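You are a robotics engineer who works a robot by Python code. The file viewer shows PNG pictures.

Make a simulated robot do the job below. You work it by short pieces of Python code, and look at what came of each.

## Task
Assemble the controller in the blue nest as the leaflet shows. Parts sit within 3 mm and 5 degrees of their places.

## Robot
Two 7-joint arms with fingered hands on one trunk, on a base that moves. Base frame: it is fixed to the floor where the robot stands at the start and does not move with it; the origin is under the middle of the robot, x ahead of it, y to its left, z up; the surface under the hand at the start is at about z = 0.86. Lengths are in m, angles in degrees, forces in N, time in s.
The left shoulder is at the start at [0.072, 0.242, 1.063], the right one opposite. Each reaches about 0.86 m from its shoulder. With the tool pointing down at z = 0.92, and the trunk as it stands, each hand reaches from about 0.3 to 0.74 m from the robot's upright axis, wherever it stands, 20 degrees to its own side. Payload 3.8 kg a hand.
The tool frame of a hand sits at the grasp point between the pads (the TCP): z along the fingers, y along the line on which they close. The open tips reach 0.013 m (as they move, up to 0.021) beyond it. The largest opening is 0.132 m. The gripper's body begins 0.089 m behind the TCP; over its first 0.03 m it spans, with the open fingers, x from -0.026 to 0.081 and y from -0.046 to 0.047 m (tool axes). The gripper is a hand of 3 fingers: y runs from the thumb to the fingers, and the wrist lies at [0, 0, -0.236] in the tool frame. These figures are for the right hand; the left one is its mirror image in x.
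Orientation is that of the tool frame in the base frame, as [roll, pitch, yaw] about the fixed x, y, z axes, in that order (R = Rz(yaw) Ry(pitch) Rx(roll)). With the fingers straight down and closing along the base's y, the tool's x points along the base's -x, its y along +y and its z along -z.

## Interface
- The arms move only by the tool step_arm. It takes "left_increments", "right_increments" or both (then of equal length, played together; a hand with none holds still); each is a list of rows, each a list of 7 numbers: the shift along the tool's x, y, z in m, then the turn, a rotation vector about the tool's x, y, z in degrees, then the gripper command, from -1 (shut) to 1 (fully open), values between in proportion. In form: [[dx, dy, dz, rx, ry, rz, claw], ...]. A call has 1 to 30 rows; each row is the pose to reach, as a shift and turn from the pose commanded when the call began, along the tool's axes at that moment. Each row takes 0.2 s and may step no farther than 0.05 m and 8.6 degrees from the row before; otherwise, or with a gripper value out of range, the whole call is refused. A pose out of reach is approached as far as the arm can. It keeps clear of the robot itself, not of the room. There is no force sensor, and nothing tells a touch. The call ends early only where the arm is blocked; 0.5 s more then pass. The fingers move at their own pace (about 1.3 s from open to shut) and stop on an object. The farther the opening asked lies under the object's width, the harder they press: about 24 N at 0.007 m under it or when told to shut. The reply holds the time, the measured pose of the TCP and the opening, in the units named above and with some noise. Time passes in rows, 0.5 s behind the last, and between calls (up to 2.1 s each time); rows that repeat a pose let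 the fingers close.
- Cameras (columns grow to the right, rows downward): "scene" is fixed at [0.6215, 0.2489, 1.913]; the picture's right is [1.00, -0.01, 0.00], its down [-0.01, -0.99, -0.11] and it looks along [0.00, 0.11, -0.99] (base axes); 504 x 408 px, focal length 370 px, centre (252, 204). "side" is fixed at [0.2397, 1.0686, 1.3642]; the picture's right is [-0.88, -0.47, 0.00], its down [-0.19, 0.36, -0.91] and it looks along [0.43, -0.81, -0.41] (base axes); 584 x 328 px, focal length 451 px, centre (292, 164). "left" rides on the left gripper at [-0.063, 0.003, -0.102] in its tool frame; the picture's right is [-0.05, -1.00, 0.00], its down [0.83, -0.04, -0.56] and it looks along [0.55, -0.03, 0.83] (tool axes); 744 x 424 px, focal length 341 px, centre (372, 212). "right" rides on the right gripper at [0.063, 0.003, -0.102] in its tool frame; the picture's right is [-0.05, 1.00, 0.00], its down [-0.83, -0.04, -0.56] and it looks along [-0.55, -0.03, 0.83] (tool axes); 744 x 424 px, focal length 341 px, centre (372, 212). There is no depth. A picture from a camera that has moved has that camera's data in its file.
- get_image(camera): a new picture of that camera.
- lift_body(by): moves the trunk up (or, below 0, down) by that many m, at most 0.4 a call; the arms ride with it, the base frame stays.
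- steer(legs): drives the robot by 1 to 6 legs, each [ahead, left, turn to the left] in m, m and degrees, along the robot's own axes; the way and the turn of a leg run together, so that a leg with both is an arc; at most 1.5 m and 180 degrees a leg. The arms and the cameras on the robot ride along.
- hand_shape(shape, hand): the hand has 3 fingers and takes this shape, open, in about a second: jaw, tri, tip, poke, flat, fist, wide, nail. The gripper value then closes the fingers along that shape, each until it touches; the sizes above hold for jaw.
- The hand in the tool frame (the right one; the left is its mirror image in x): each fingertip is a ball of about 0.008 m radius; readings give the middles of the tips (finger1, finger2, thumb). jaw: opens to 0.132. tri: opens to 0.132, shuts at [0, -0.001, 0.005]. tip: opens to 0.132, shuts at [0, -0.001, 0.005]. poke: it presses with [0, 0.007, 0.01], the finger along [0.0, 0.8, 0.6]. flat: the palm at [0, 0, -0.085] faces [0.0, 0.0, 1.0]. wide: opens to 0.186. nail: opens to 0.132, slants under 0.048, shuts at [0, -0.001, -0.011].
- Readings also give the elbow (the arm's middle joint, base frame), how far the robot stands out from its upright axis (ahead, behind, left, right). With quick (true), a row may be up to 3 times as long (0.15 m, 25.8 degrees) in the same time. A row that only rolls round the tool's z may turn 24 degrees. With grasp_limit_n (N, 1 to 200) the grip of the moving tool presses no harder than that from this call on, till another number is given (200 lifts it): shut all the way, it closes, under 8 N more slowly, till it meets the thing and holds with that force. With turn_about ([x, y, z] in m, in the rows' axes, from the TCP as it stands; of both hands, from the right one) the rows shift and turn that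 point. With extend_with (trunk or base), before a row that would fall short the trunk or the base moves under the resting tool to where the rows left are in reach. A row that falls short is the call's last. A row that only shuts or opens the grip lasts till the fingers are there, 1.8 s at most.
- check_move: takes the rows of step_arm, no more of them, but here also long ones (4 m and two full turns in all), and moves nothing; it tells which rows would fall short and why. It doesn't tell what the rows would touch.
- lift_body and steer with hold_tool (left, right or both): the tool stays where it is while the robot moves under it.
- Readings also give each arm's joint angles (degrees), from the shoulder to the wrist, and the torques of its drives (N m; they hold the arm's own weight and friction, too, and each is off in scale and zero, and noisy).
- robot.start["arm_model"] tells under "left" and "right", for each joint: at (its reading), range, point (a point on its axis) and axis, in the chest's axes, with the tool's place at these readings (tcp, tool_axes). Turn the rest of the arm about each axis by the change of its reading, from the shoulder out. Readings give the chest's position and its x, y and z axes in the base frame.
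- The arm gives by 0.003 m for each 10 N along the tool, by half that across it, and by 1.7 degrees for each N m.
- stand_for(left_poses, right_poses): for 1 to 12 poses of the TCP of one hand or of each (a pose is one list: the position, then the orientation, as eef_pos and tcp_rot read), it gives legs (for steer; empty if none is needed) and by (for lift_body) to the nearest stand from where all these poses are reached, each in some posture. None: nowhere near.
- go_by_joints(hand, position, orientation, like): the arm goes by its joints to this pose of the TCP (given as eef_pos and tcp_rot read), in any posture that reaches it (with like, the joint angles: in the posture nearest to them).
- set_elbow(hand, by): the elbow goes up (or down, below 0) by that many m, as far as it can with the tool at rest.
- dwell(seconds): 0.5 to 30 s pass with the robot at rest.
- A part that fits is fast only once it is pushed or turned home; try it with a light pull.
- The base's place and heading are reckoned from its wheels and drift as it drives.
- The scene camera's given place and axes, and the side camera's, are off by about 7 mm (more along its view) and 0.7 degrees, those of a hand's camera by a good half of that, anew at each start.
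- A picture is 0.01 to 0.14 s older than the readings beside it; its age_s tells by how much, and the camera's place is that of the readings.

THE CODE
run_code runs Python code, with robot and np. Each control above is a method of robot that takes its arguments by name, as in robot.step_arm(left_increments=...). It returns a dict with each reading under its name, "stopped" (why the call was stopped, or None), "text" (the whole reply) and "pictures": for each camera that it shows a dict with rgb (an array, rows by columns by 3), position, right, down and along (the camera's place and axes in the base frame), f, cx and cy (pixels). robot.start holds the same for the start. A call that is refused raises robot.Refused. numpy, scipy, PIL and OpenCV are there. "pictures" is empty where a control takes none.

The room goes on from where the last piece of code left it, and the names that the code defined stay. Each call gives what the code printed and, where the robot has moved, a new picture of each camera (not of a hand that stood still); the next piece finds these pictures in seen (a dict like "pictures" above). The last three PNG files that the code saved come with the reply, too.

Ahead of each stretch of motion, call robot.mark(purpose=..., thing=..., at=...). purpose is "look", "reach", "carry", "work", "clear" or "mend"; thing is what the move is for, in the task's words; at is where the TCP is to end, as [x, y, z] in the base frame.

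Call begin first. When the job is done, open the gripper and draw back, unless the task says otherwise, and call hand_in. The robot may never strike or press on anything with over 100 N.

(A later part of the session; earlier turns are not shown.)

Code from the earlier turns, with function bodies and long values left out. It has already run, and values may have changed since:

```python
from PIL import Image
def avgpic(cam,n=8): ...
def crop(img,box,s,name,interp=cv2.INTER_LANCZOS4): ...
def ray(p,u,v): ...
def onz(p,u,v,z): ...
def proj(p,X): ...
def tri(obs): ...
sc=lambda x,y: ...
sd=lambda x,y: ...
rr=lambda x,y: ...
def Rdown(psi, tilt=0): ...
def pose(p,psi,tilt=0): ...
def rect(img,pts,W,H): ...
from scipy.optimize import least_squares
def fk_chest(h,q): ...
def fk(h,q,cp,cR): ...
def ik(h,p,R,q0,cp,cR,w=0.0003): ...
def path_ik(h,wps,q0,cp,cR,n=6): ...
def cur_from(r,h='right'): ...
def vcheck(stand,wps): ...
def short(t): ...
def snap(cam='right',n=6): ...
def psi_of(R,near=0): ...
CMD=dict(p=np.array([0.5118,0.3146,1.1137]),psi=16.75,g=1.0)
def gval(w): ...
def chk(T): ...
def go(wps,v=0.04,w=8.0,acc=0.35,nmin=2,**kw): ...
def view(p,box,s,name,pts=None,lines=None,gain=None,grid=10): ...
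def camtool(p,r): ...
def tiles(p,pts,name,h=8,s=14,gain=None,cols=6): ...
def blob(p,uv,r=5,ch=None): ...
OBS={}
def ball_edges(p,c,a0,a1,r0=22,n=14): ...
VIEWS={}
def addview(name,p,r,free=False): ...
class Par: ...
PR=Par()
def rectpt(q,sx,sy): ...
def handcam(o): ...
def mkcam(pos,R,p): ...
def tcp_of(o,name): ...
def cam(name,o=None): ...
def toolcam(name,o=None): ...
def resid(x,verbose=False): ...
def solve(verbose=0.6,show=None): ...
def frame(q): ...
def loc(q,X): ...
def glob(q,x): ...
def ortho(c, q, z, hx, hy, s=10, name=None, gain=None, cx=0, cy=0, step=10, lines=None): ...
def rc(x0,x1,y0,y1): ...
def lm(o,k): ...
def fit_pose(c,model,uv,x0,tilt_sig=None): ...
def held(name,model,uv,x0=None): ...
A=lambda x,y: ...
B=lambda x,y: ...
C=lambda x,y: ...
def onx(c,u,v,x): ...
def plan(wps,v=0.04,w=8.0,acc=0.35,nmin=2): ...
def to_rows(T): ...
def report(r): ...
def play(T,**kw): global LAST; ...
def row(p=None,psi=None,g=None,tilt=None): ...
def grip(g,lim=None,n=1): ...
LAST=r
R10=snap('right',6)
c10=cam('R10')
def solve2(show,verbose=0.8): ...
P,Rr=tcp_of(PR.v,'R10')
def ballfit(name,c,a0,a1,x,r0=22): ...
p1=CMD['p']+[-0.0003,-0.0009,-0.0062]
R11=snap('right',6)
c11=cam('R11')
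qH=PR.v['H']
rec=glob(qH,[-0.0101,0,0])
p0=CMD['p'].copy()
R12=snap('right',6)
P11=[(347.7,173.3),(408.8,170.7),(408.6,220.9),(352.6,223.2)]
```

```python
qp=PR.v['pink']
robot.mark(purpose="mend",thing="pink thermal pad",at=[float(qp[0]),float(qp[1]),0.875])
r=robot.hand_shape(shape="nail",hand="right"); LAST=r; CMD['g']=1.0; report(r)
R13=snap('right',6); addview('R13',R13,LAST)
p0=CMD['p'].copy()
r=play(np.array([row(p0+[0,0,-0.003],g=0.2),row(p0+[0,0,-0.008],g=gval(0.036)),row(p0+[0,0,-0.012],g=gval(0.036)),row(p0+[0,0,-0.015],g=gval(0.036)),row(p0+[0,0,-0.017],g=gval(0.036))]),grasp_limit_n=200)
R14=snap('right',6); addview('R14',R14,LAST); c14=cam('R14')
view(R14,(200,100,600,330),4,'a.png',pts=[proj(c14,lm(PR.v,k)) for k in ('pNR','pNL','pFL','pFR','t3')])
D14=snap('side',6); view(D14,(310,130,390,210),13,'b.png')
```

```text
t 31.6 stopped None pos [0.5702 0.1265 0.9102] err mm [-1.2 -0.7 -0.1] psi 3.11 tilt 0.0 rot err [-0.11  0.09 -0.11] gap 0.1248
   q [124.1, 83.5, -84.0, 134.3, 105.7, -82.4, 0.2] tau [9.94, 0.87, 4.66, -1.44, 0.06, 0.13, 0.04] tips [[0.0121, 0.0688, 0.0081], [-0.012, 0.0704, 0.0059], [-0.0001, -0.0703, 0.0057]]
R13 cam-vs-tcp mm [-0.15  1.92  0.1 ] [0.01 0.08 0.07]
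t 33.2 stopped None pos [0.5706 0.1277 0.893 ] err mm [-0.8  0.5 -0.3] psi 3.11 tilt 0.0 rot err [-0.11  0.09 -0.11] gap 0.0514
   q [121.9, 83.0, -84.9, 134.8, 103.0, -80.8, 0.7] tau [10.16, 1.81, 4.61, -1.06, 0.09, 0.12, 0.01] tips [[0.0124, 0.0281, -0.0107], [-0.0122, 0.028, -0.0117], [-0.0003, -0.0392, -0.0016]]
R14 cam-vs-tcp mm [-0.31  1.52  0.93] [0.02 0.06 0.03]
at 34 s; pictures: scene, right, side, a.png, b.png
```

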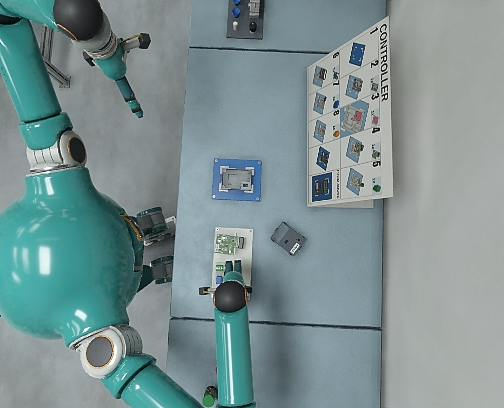

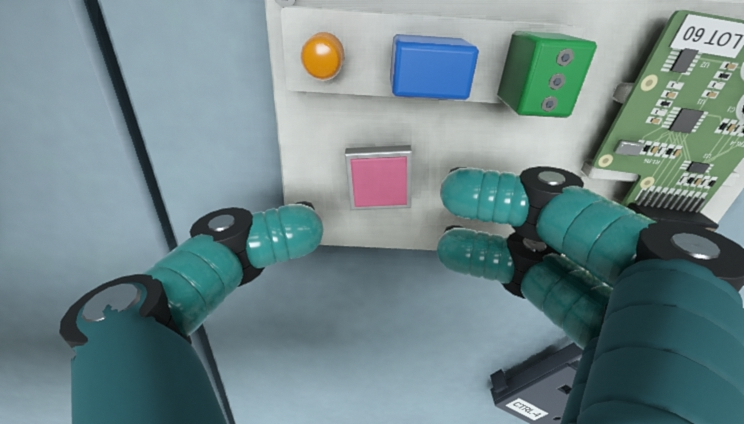

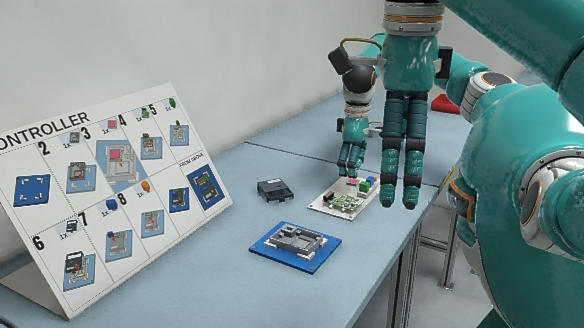

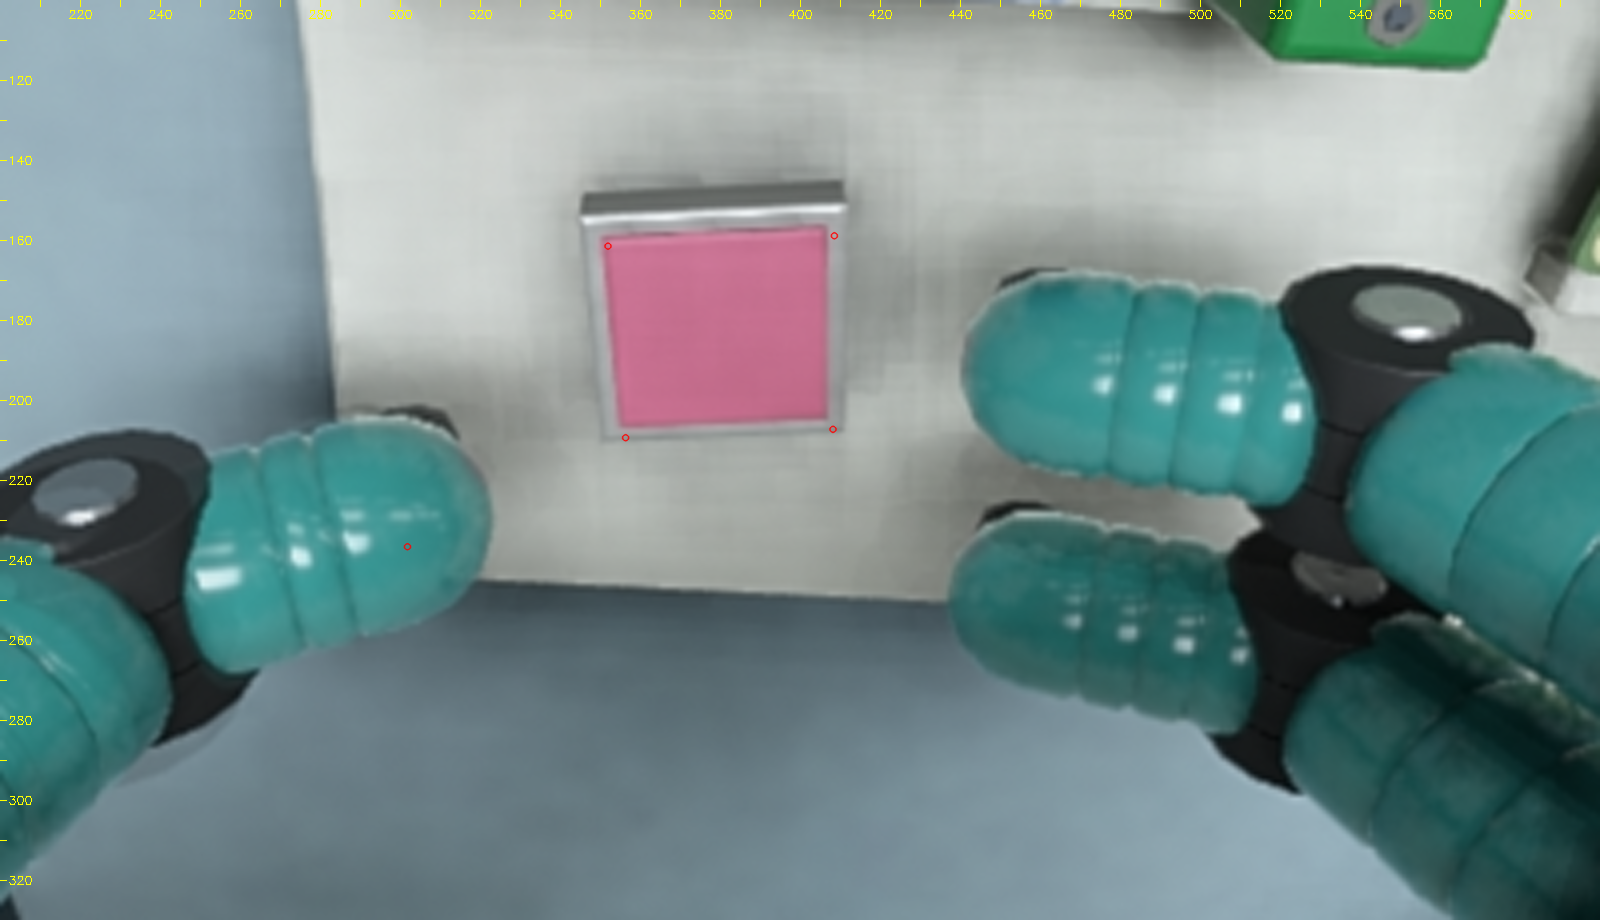

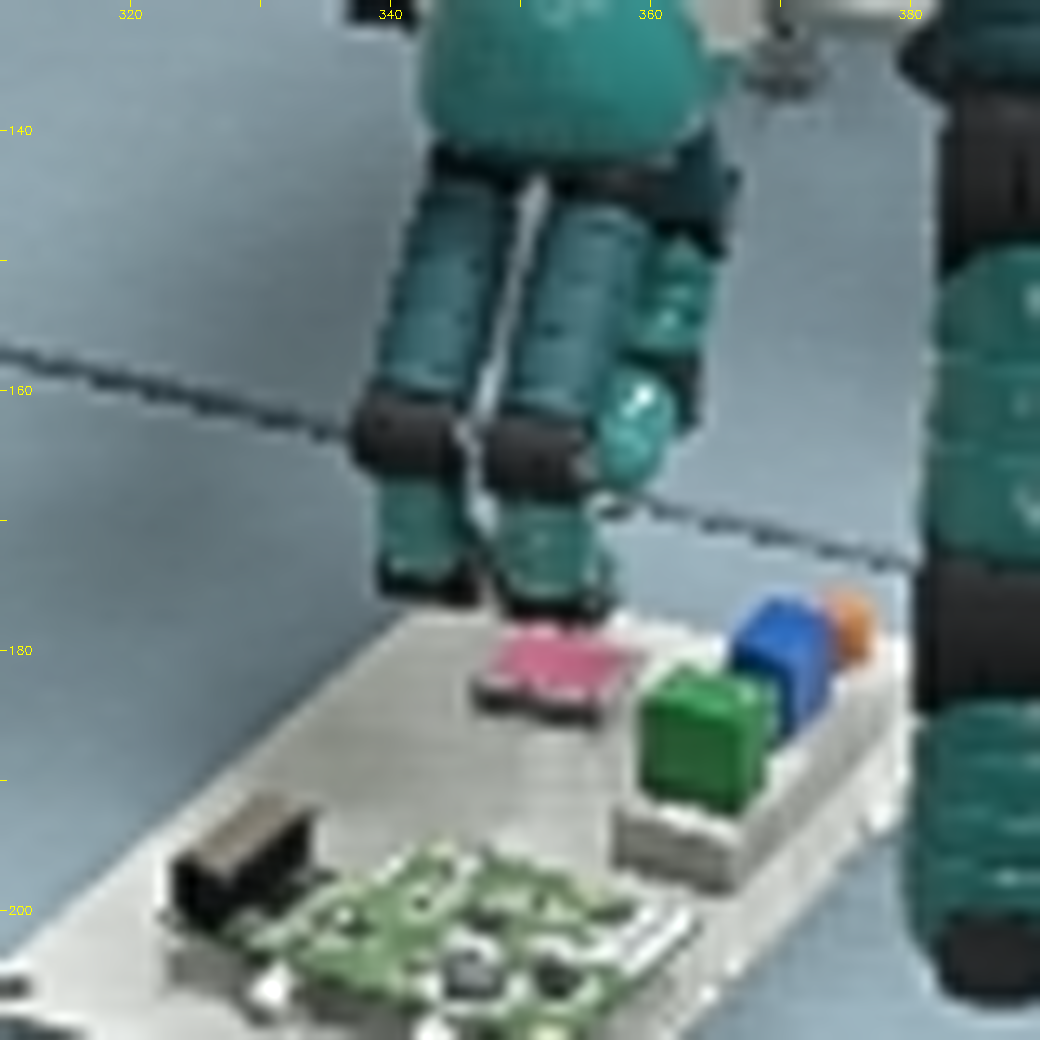

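```python
print(robot.check_move(right_increments=[[0,0,0,0,0,0,CMD['g']]])['text'], CMD)
OBS['R11']={'pNR':(347.7,173.3),'pNL':(408.8,170.7),'pFL':(408.6,220.9),'pFR':(352.6,223.2),'g_s1':(588.8,65.5),'g_s2':(578.5,92.5),'g_s3':(569.3,117.5),'bh1':(675,91.3),'bh2':(624.3,175.5),'bh3':(670,199),'t2':(703.7,271)}
OBS['R14']={'pNR':(350,159.2),'pNL':(406.8,156.5),'pFL':(406.8,204.7),'pFR':(354.3,207),'g_s1':(565,57),'g_s2':(556.7,81.5),'g_s3':(549,104),'bh1':(648.5,82.3),'bh2':(604,161),'bh3':(647,183)}
def refine_dark(p,uv,r=4.5):
    im=p['f32'].mean(2);u,v=uv
    for it in range(4):
        x0,y0=int(u)-9,int(v)-9; w=im[max(y0,0):y0+19,max(x0,0):x0+19]
        yy,xx=np.mgrid[max(y0,0):max(y0,0)+w.shape[0],max(x0,0):max(x0,0)+w.shape[1]]+0.5
        d=np.hypot(xx-u,yy-v); lo=np.median(w[d<1.8]); hi=np.percentile(w[(d<r+1.5)],70)
        a=np.clip((hi-w)/(hi-lo)*2-0.5,0,1)*(d<r)
        u,v=(a*xx).sum()/a.sum(),(a*yy).sum()/a.sum()
    return (u,v)
for n in ('R10','R11','R14'):
    for k in ('g_s1','g_s2','g_s3','bh1','bh2','bh3'): OBS[n][k]=refine_dark(VIEWS[n]['p'],OBS[n][k],5.5)
Image.fromarray(np.vstack([tiles(R11,OBS['R11'],None,h=12,s=9),tiles(R14,OBS['R14'],None,h=12,s=9)])).save('a.png')
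solve2(['X','tray','pink','dR11','dR14'])
for n in ('R11','R14'):
    P,Rr=tcp_of(PR.v,n); print(n,P,'pad in tool',Rr.inv().apply(PR.v['pink'][:3]-P)*1000)
c11=cam('R11'); qp=PR.v['pink']
view(R11,(325,150,430,235),14,'b.png',lines=[proj(c11,glob(qp,np.array([[-0.013,-0.013,-dz],[-0.013,-0.004,-dz]]))) for dz in (0.001,0.007)])
view(R14,(420,155,540,290),10,'c.png')
```

```text
every row is in reach
right fingertips at the last pose, as now bent (base frame): [[0.558, 0.152, 0.905], [0.582, 0.154, 0.905], [0.573, 0.098, 0.904]] {'p': array([0.5714, 0.1272, 0.8933]), 'psi': 3.112737332468306, 'g': -0.4545454545454546, 'tilt': 0.0}
R1 g4 [0.65 0.83]
R1 pFL [-0.34 -0.87]
R0 pFL [-0.87 -0.4 ]
R5 n2 [-0.31 -0.93]
R8 HFR [ 0.98 -0.24]
R14 bh2 [0.32 1.14]
cost 189.89747228823944 327
X [ 2.81 -3.13 -1.79  5.48 -3.94 -0.04] +- [0.27 0.26 0.44 1.27 1.27 1.37]
tray [560.21 186.46 868.76 -56.97  48.01  93.07] +- [0.26 0.23 0.55 1.64 0.14 0.17]
pink [571.4  127.77 875.28  51.68  11.06  11.02] +- [0.29 0.24 0.58 2.7  0.05 0.05]
dR11 [-0.13 -0.04 -0.37 -0.98  0.4   1.12] +- [0.23 0.22 0.22 1.27 1.4  1.11]
dR14 [ 0.83  0.36 -0.08  3.73 -4.07  0.68] +- [0.23 0.23 0.22 1.65 2.07 1.19]

R11 [0.5712 0.1291 0.8815] pad in tool [-0.1153 -1.3437  6.2488]
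R14 [0.5713 0.1288 0.8934] pad in tool [-0.0334 -1.0908 18.106 ]
at 34 s; pictures: scene, side, a.png, b.png, c.png
```

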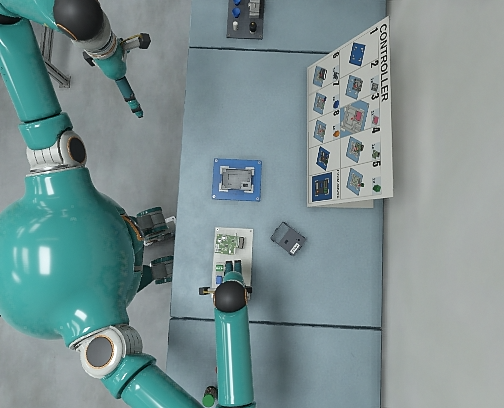

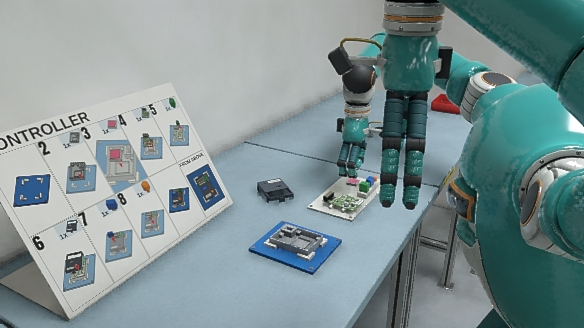

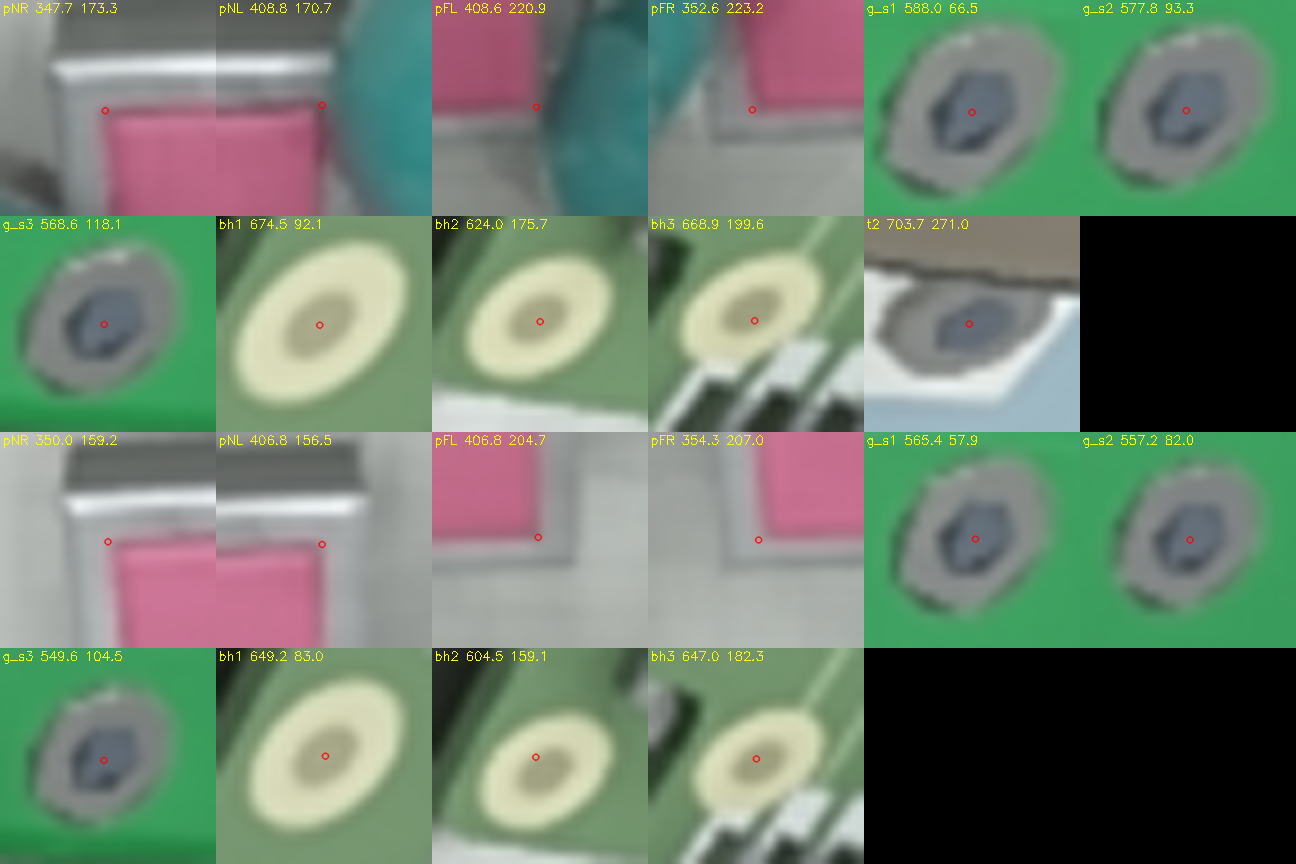

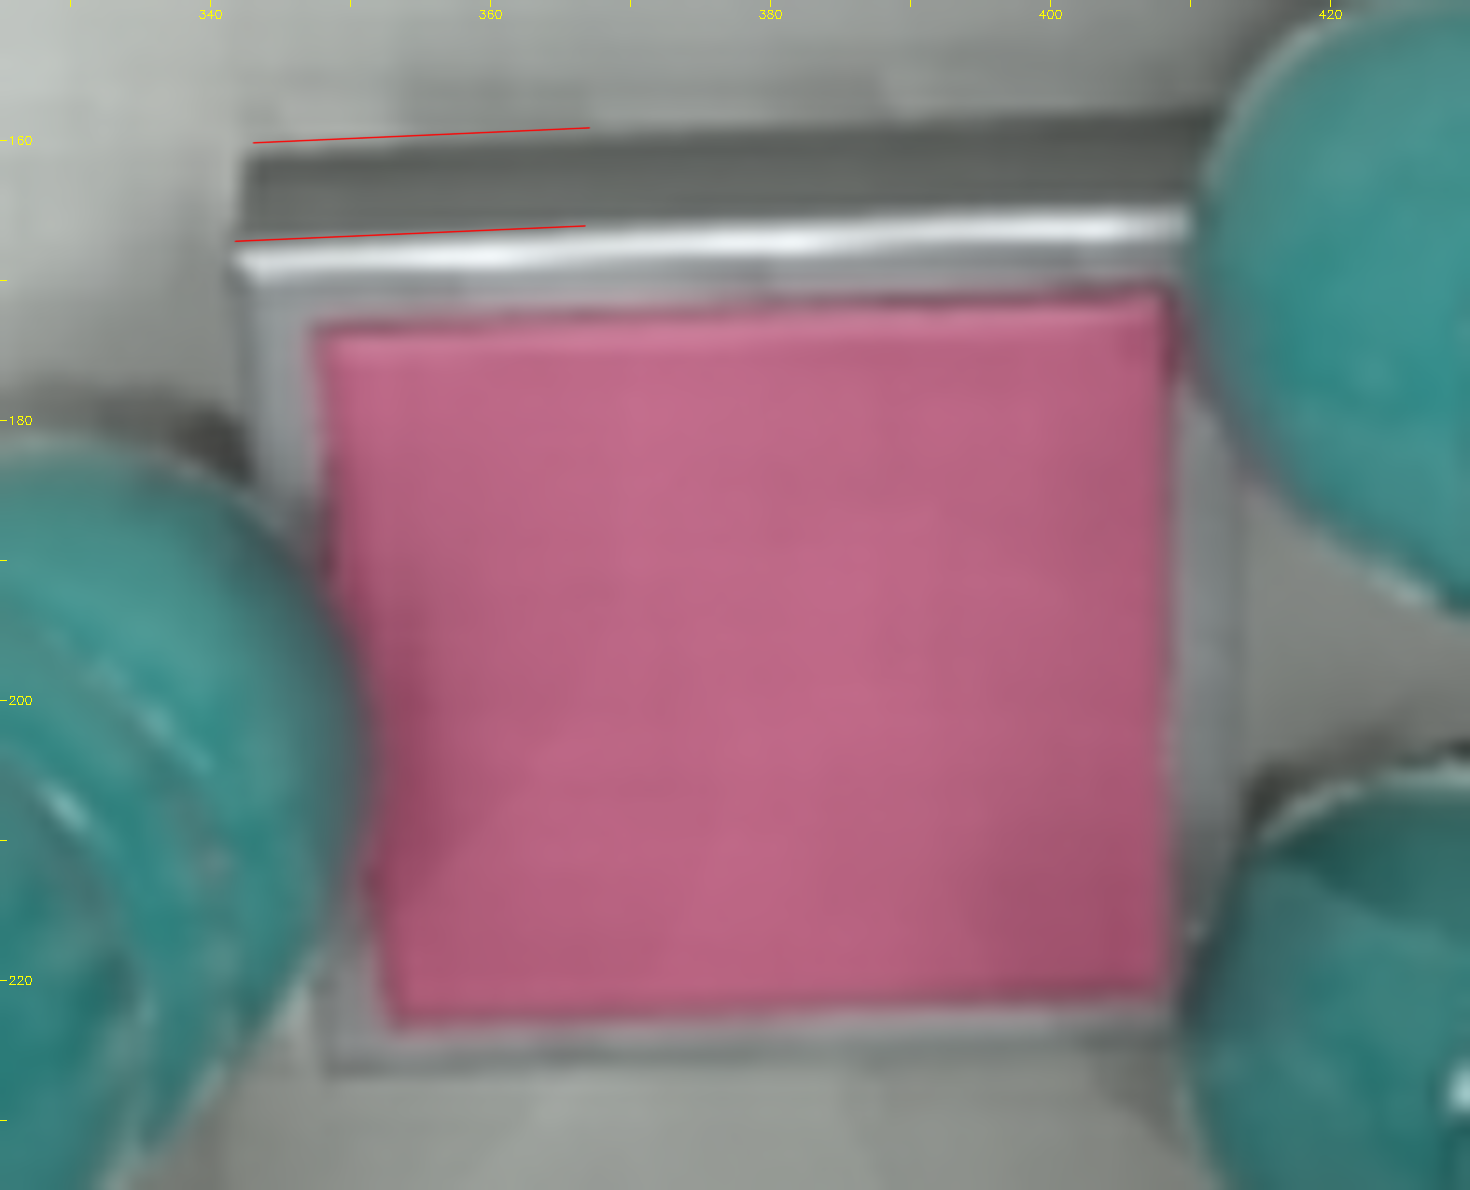

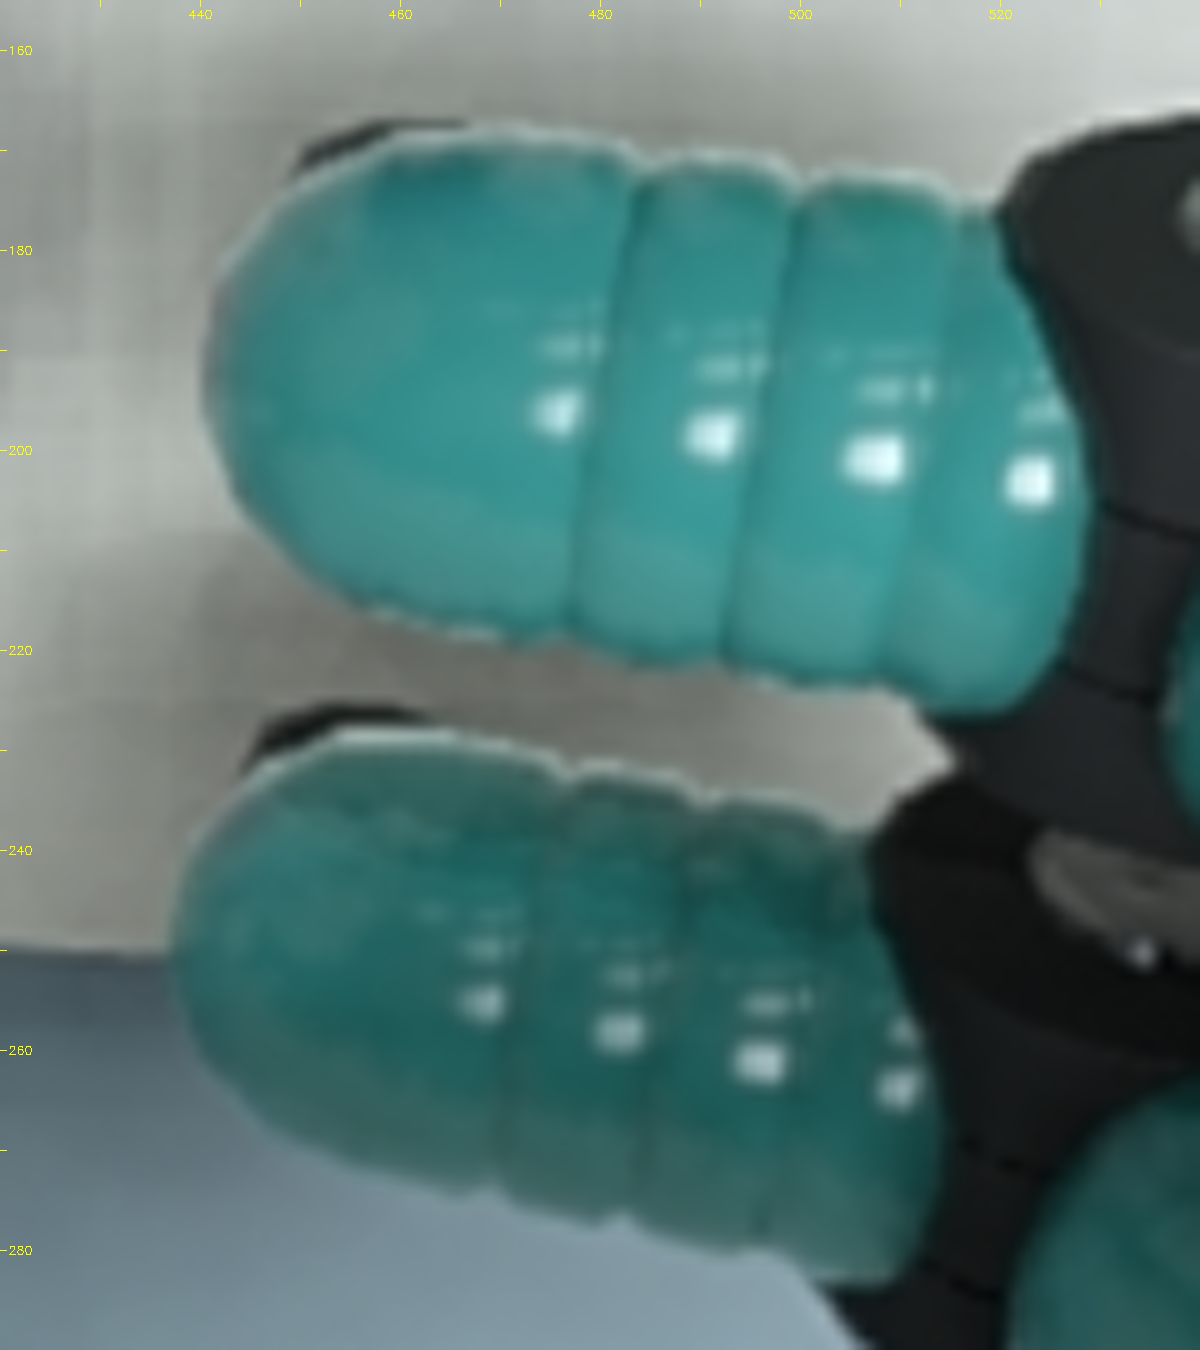

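```python
OBS['R14']['bh2']=(605.3,160.7)
p0=CMD['p'].copy(); p1=np.array([p0[0],p0[1],0.8645])
r=play(np.array([row(p0+(p1-p0)*a) for a in (0.25,0.55,0.8,0.93,1.0)]+[row(p1,g=-1)]),grasp_limit_n=5)
R15=snap('right',6); addview('R15',R15,LAST); c15=cam('R15')
view(R15,(270,140,500,290),6,'a.png',pts=[proj(c15,lm(PR.v,k)) for k in ('pNR','pNL','pFL','pFR')])
def tipsnow():
    print(robot.check_move(right_increments=[[0,0,0,0,0,0,CMD['g']]])['text'].split('\n')[-1])
tipsnow()
```

```text
t 35.9 stopped None pos [0.5713 0.1269 0.8657] err mm [-0.1 -0.3  1.2] psi 3.11 tilt 0.0 rot err [-0.11  0.09 -0.11] gap 0.0218
   q [118.3, 82.1, -86.4, 135.6, 98.2, -78.3, 1.9] tau [9.86, 1.88, 4.61, -0.75, 0.09, 0.11, 0.01] tips [[0.012, 0.0165, -0.0112], [-0.0125, 0.0176, -0.0109], [-0.0005, -0.0216, -0.0132]]
R15 cam-vs-tcp mm [-0.43 -0.27  0.28] [0.05 0.01 0.02]
right fingertips at the last pose, as now bent (base frame): [[0.558, 0.143, 0.876], [0.582, 0.146, 0.876], [0.572, 0.106, 0.878]]
at 36 s; pictures: scene, right, side, a.png
```

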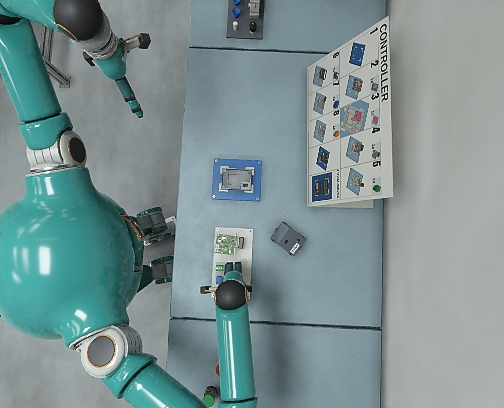

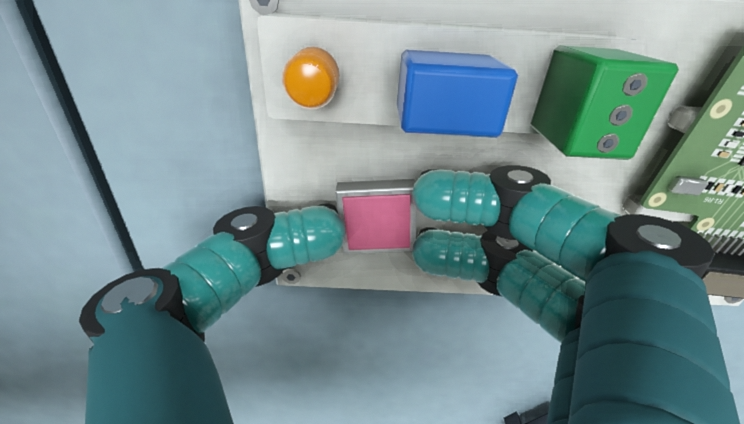

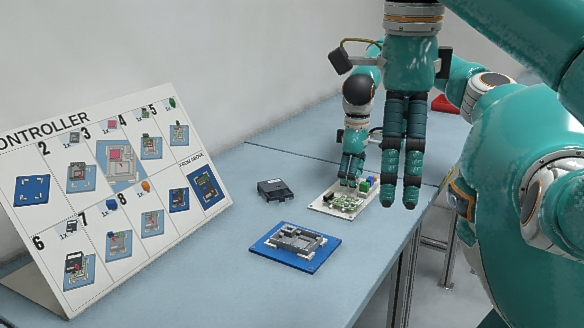

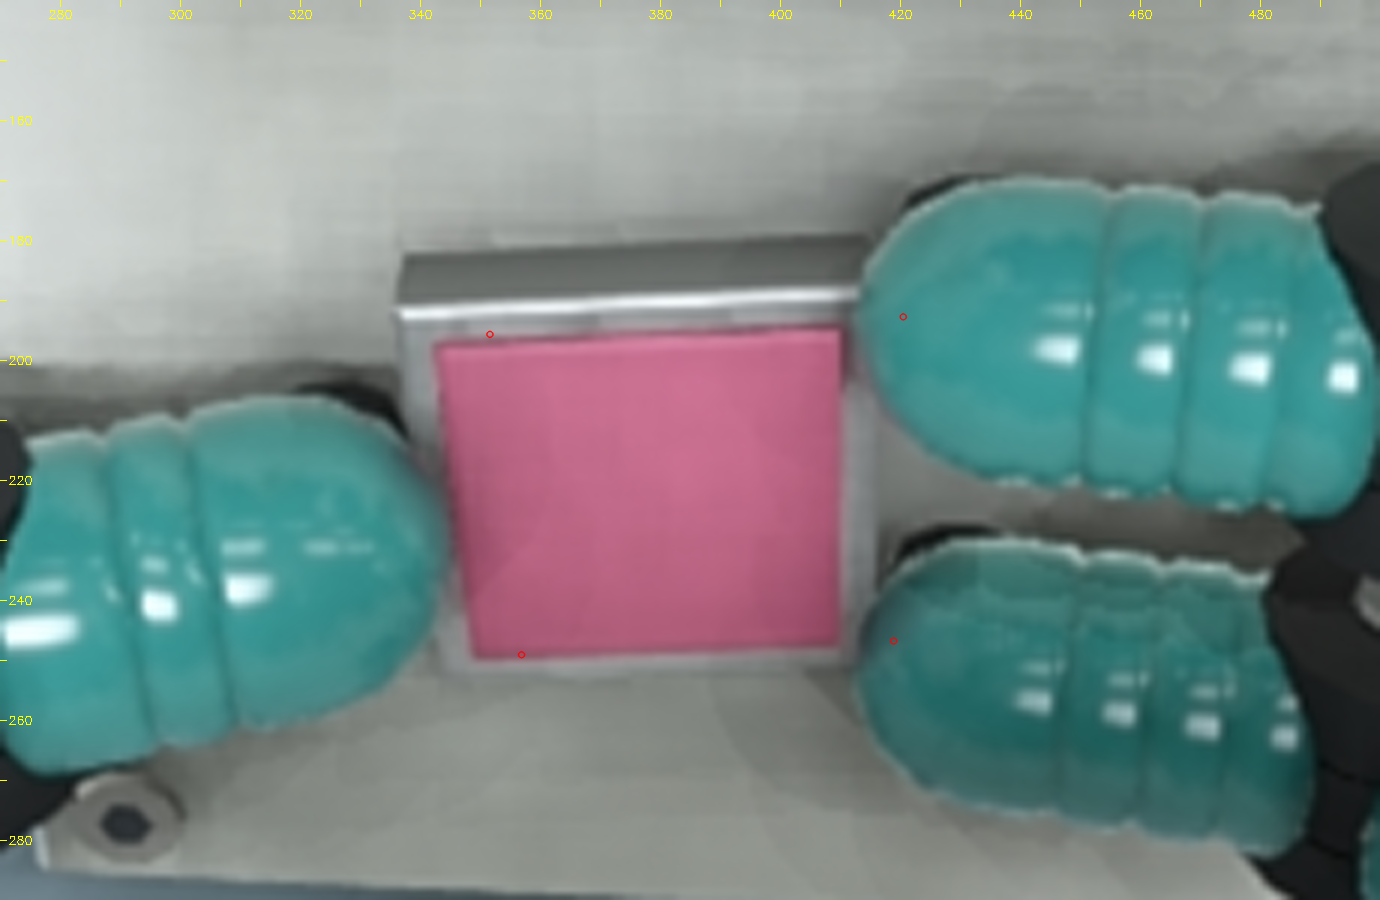

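```python
p0=CMD['p'].copy()
r=play(np.array([row(p0+[0,0,-0.0015]),row(p0+[0,0,-0.003])]))
R16=snap('right',6); addview('R16',R16,LAST); c16=cam('R16')
P15=[(342.2,197.3),(410.3,194.4),(410,247.8),(348.5,250)]
view(R16,(270,140,500,290),6,'a.png',pts=P15)
tipsnow()
```

```text
t 36.6 stopped None pos [0.5713 0.1272 0.8652] err mm [-0.1 -0.   3.7] psi 3.11 tilt 0.0 rot err [ 0.01 -0.1  -0.01] gap 0.0213
   q [118.1, 82.1, -86.3, 135.8, 97.8, -78.2, 2.1] tau [7.37, 1.11, 2.82, -0.24, -0.15, 0.44, 0.05] tips [[0.0119, 0.018, -0.013], [-0.0123, 0.0167, -0.013], [0.0, -0.0192, -0.0132]]
R16 cam-vs-tcp mm [-0.82  0.36  1.43] [ 0.11 -0.02 -0.08]
right fingertips at the last pose, as now bent (base frame): [[0.558, 0.143, 0.874], [0.582, 0.145, 0.874], [0.572, 0.107, 0.875]]
at 37 s; pictures: scene, side, a.png
```

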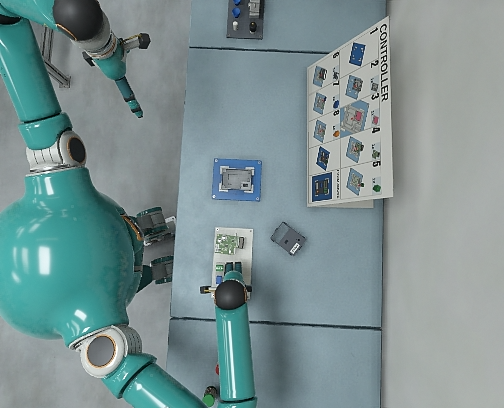

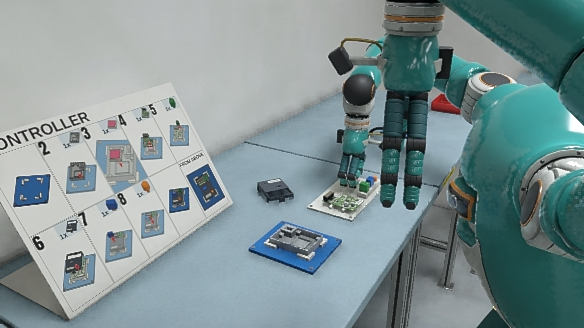

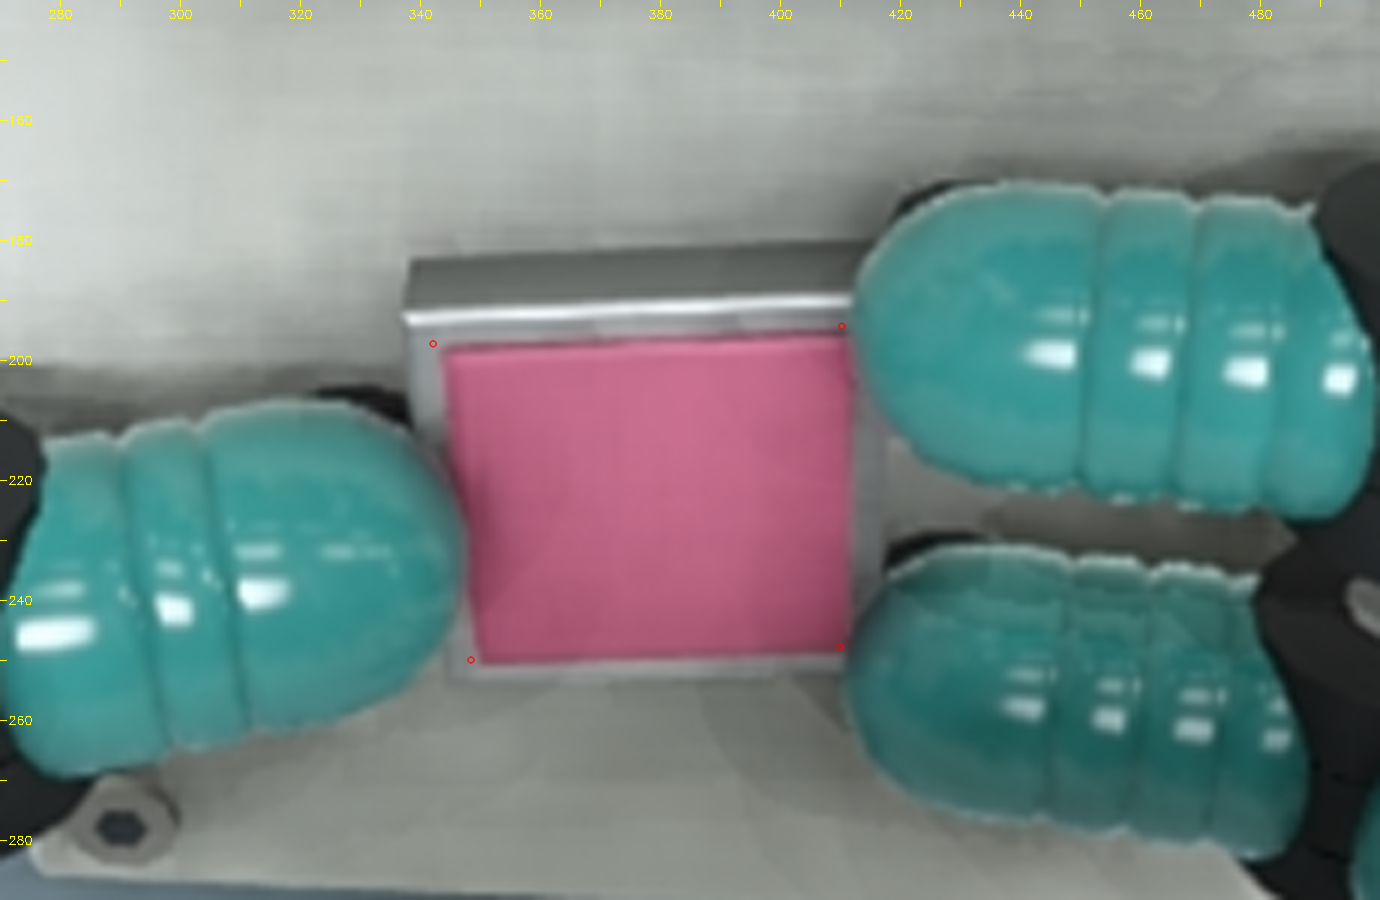

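```python
p0=CMD['p'].copy()
robot.mark(purpose="carry",thing="pink thermal pad",at=[float(rec[0]),float(rec[1]),0.885])
r=play(np.array([row(p0+[0,0,dz]) for dz in (0.005,0.011,0.019,0.027)]))
R17=snap('right',6); addview('R17',R17,LAST)
view(R17,(270,140,500,290),6,'a.png',pts=P15)
D17=snap('side',6); view(D17,(310,130,390,210),13,'b.png')
```

```text
t 37.8 stopped None pos [0.572  0.127  0.8879] err mm [ 0.6 -0.2 -0.6] psi 3.11 tilt 0.0 rot err [-0.   -0.   -0.01] gap 0.0186
   q [121.5, 83.2, -85.9, 135.2, 101.8, -79.9, 0.7] tau [10.41, 1.67, 4.84, -1.42, 0.12, 0.05, -0.02] tips [[0.0128, 0.0166, -0.0108], [-0.0119, 0.0173, -0.0111], [-0.0002, -0.0198, -0.0122]]
R17 cam-vs-tcp mm [-1.16 -1.12  2.28] [-0.    0.01 -0.04]
at 38 s; pictures: scene, right, side, a.png, b.png
```

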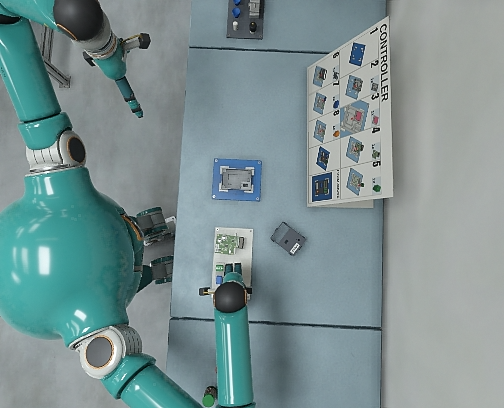

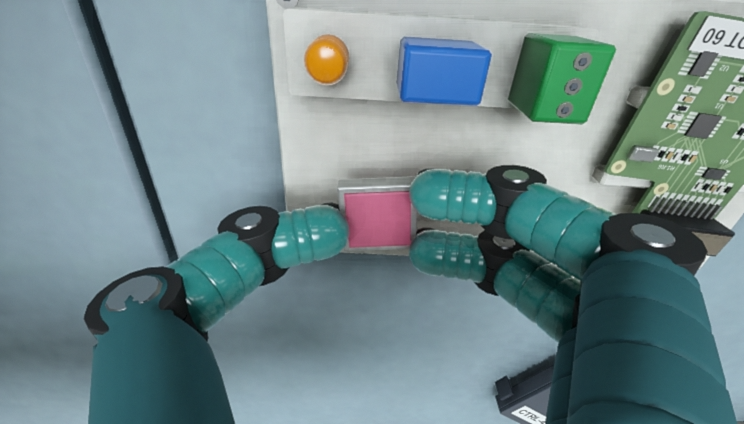

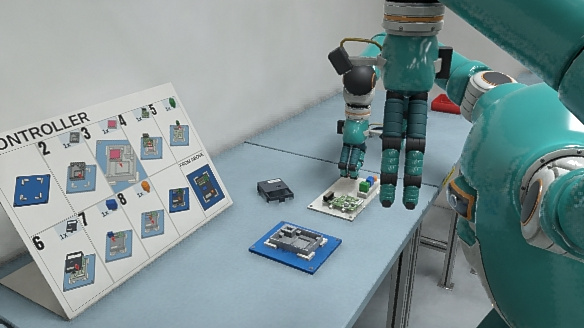

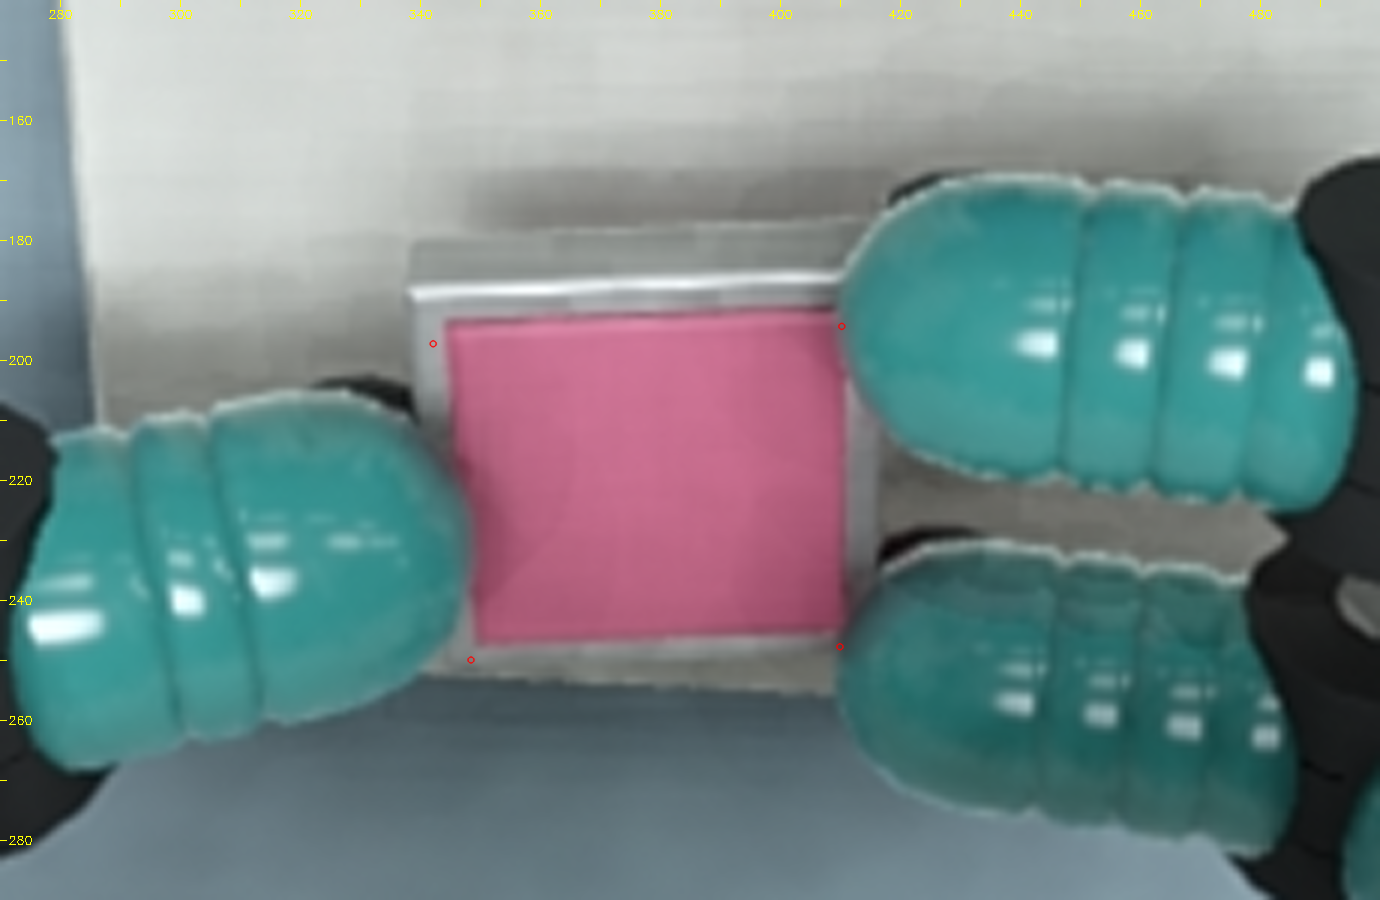

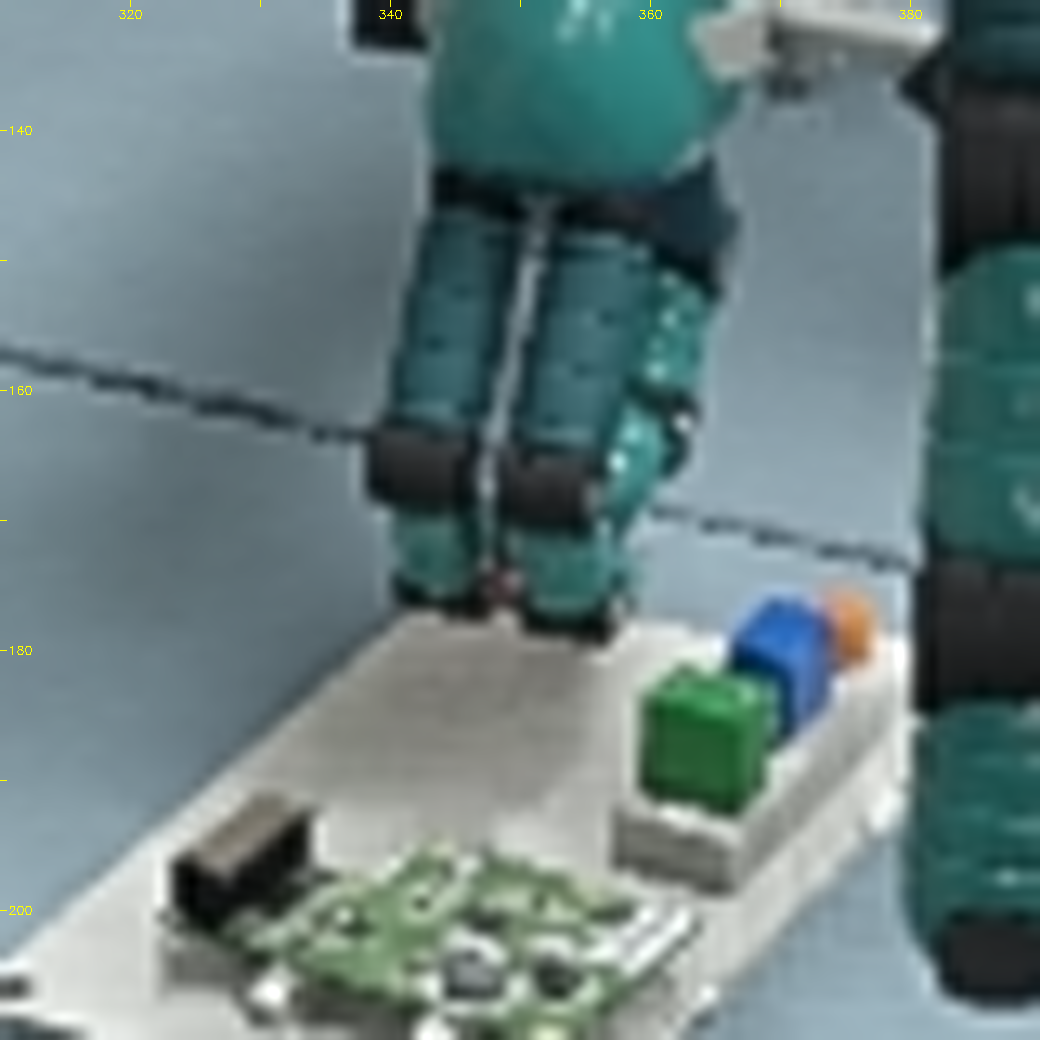

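```python
P17=[(344,193.3),(411.3,190.6),(411,245.1),(349.3,247.6)]
hp=0.01105
# corners in tool axes: near = +x
PM=np.array([[hp,-hp,0],[hp,hp,0],[-hp,hp,0],[-hp,-hp,0]])
x,e=fit_pose(toolcam('R17'),PM,P17,[0,0,-0.007,0,0,0],tilt_sig=2)
print(x[:3]*1000,np.degrees(x[3:]),e)
padT=x.copy()
qH=PR.v['H']; rec=glob(qH,[-0.0101,0,0])
ps=float(np.degrees(qH[3])+np.degrees(x[5]))
tgt=rec-Rdown(ps).apply([x[0],x[1],0]); tgt[2]=0.895
p0=CMD['p'].copy()
r=go([(p0+[0,0.012,0.024],ps*0.1+CMD['psi']*0.9,None),([0.568,0.28,0.922],0,None),(tgt+[0,-0.012,0.013],ps,None),(tgt,ps,None)],v=0.03,acc=0.25)
R18=snap('right',6); addview('R18',R18,LAST); c18=cam('R18')
view(R18,(230,60,530,330),5,'a.png',pts=P17+[proj(c18,lm(PR.v,k)) for k in ('HNL','HNR','HFL','HFR','g1','g2','g3','g4')])
```

```text
[-0.6329 -1.7494 -7.6147] [ 0.2058 -2.114   0.2246] [-0.2  0.1  0.2 -0.  -0.2  0.   0.1 -0.1]
14 rows
t 41.0 stopped None pos [0.5635 0.4287 0.8962] err mm [0.1 0.4 1.2] psi -2.94 tilt 0.0 rot err [ 0.01  0.1  -0.06] gap 0.0185
   q [130.1, 27.8, -85.4, 86.5, 105.1, -82.4, 14.8] tau [16.15, 4.51, 5.56, -1.11, -0.04, 0.21, 0.07] tips [[0.0128, 0.0166, -0.0108], [-0.0114, 0.0168, -0.0098], [-0.0002, -0.0198, -0.0122]]
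R18 cam-vs-tcp mm [-0.37  0.4  -0.83] [ 0.14 -0.09 -0.04]
at 41 s; pictures: scene, right, side, a.png
```

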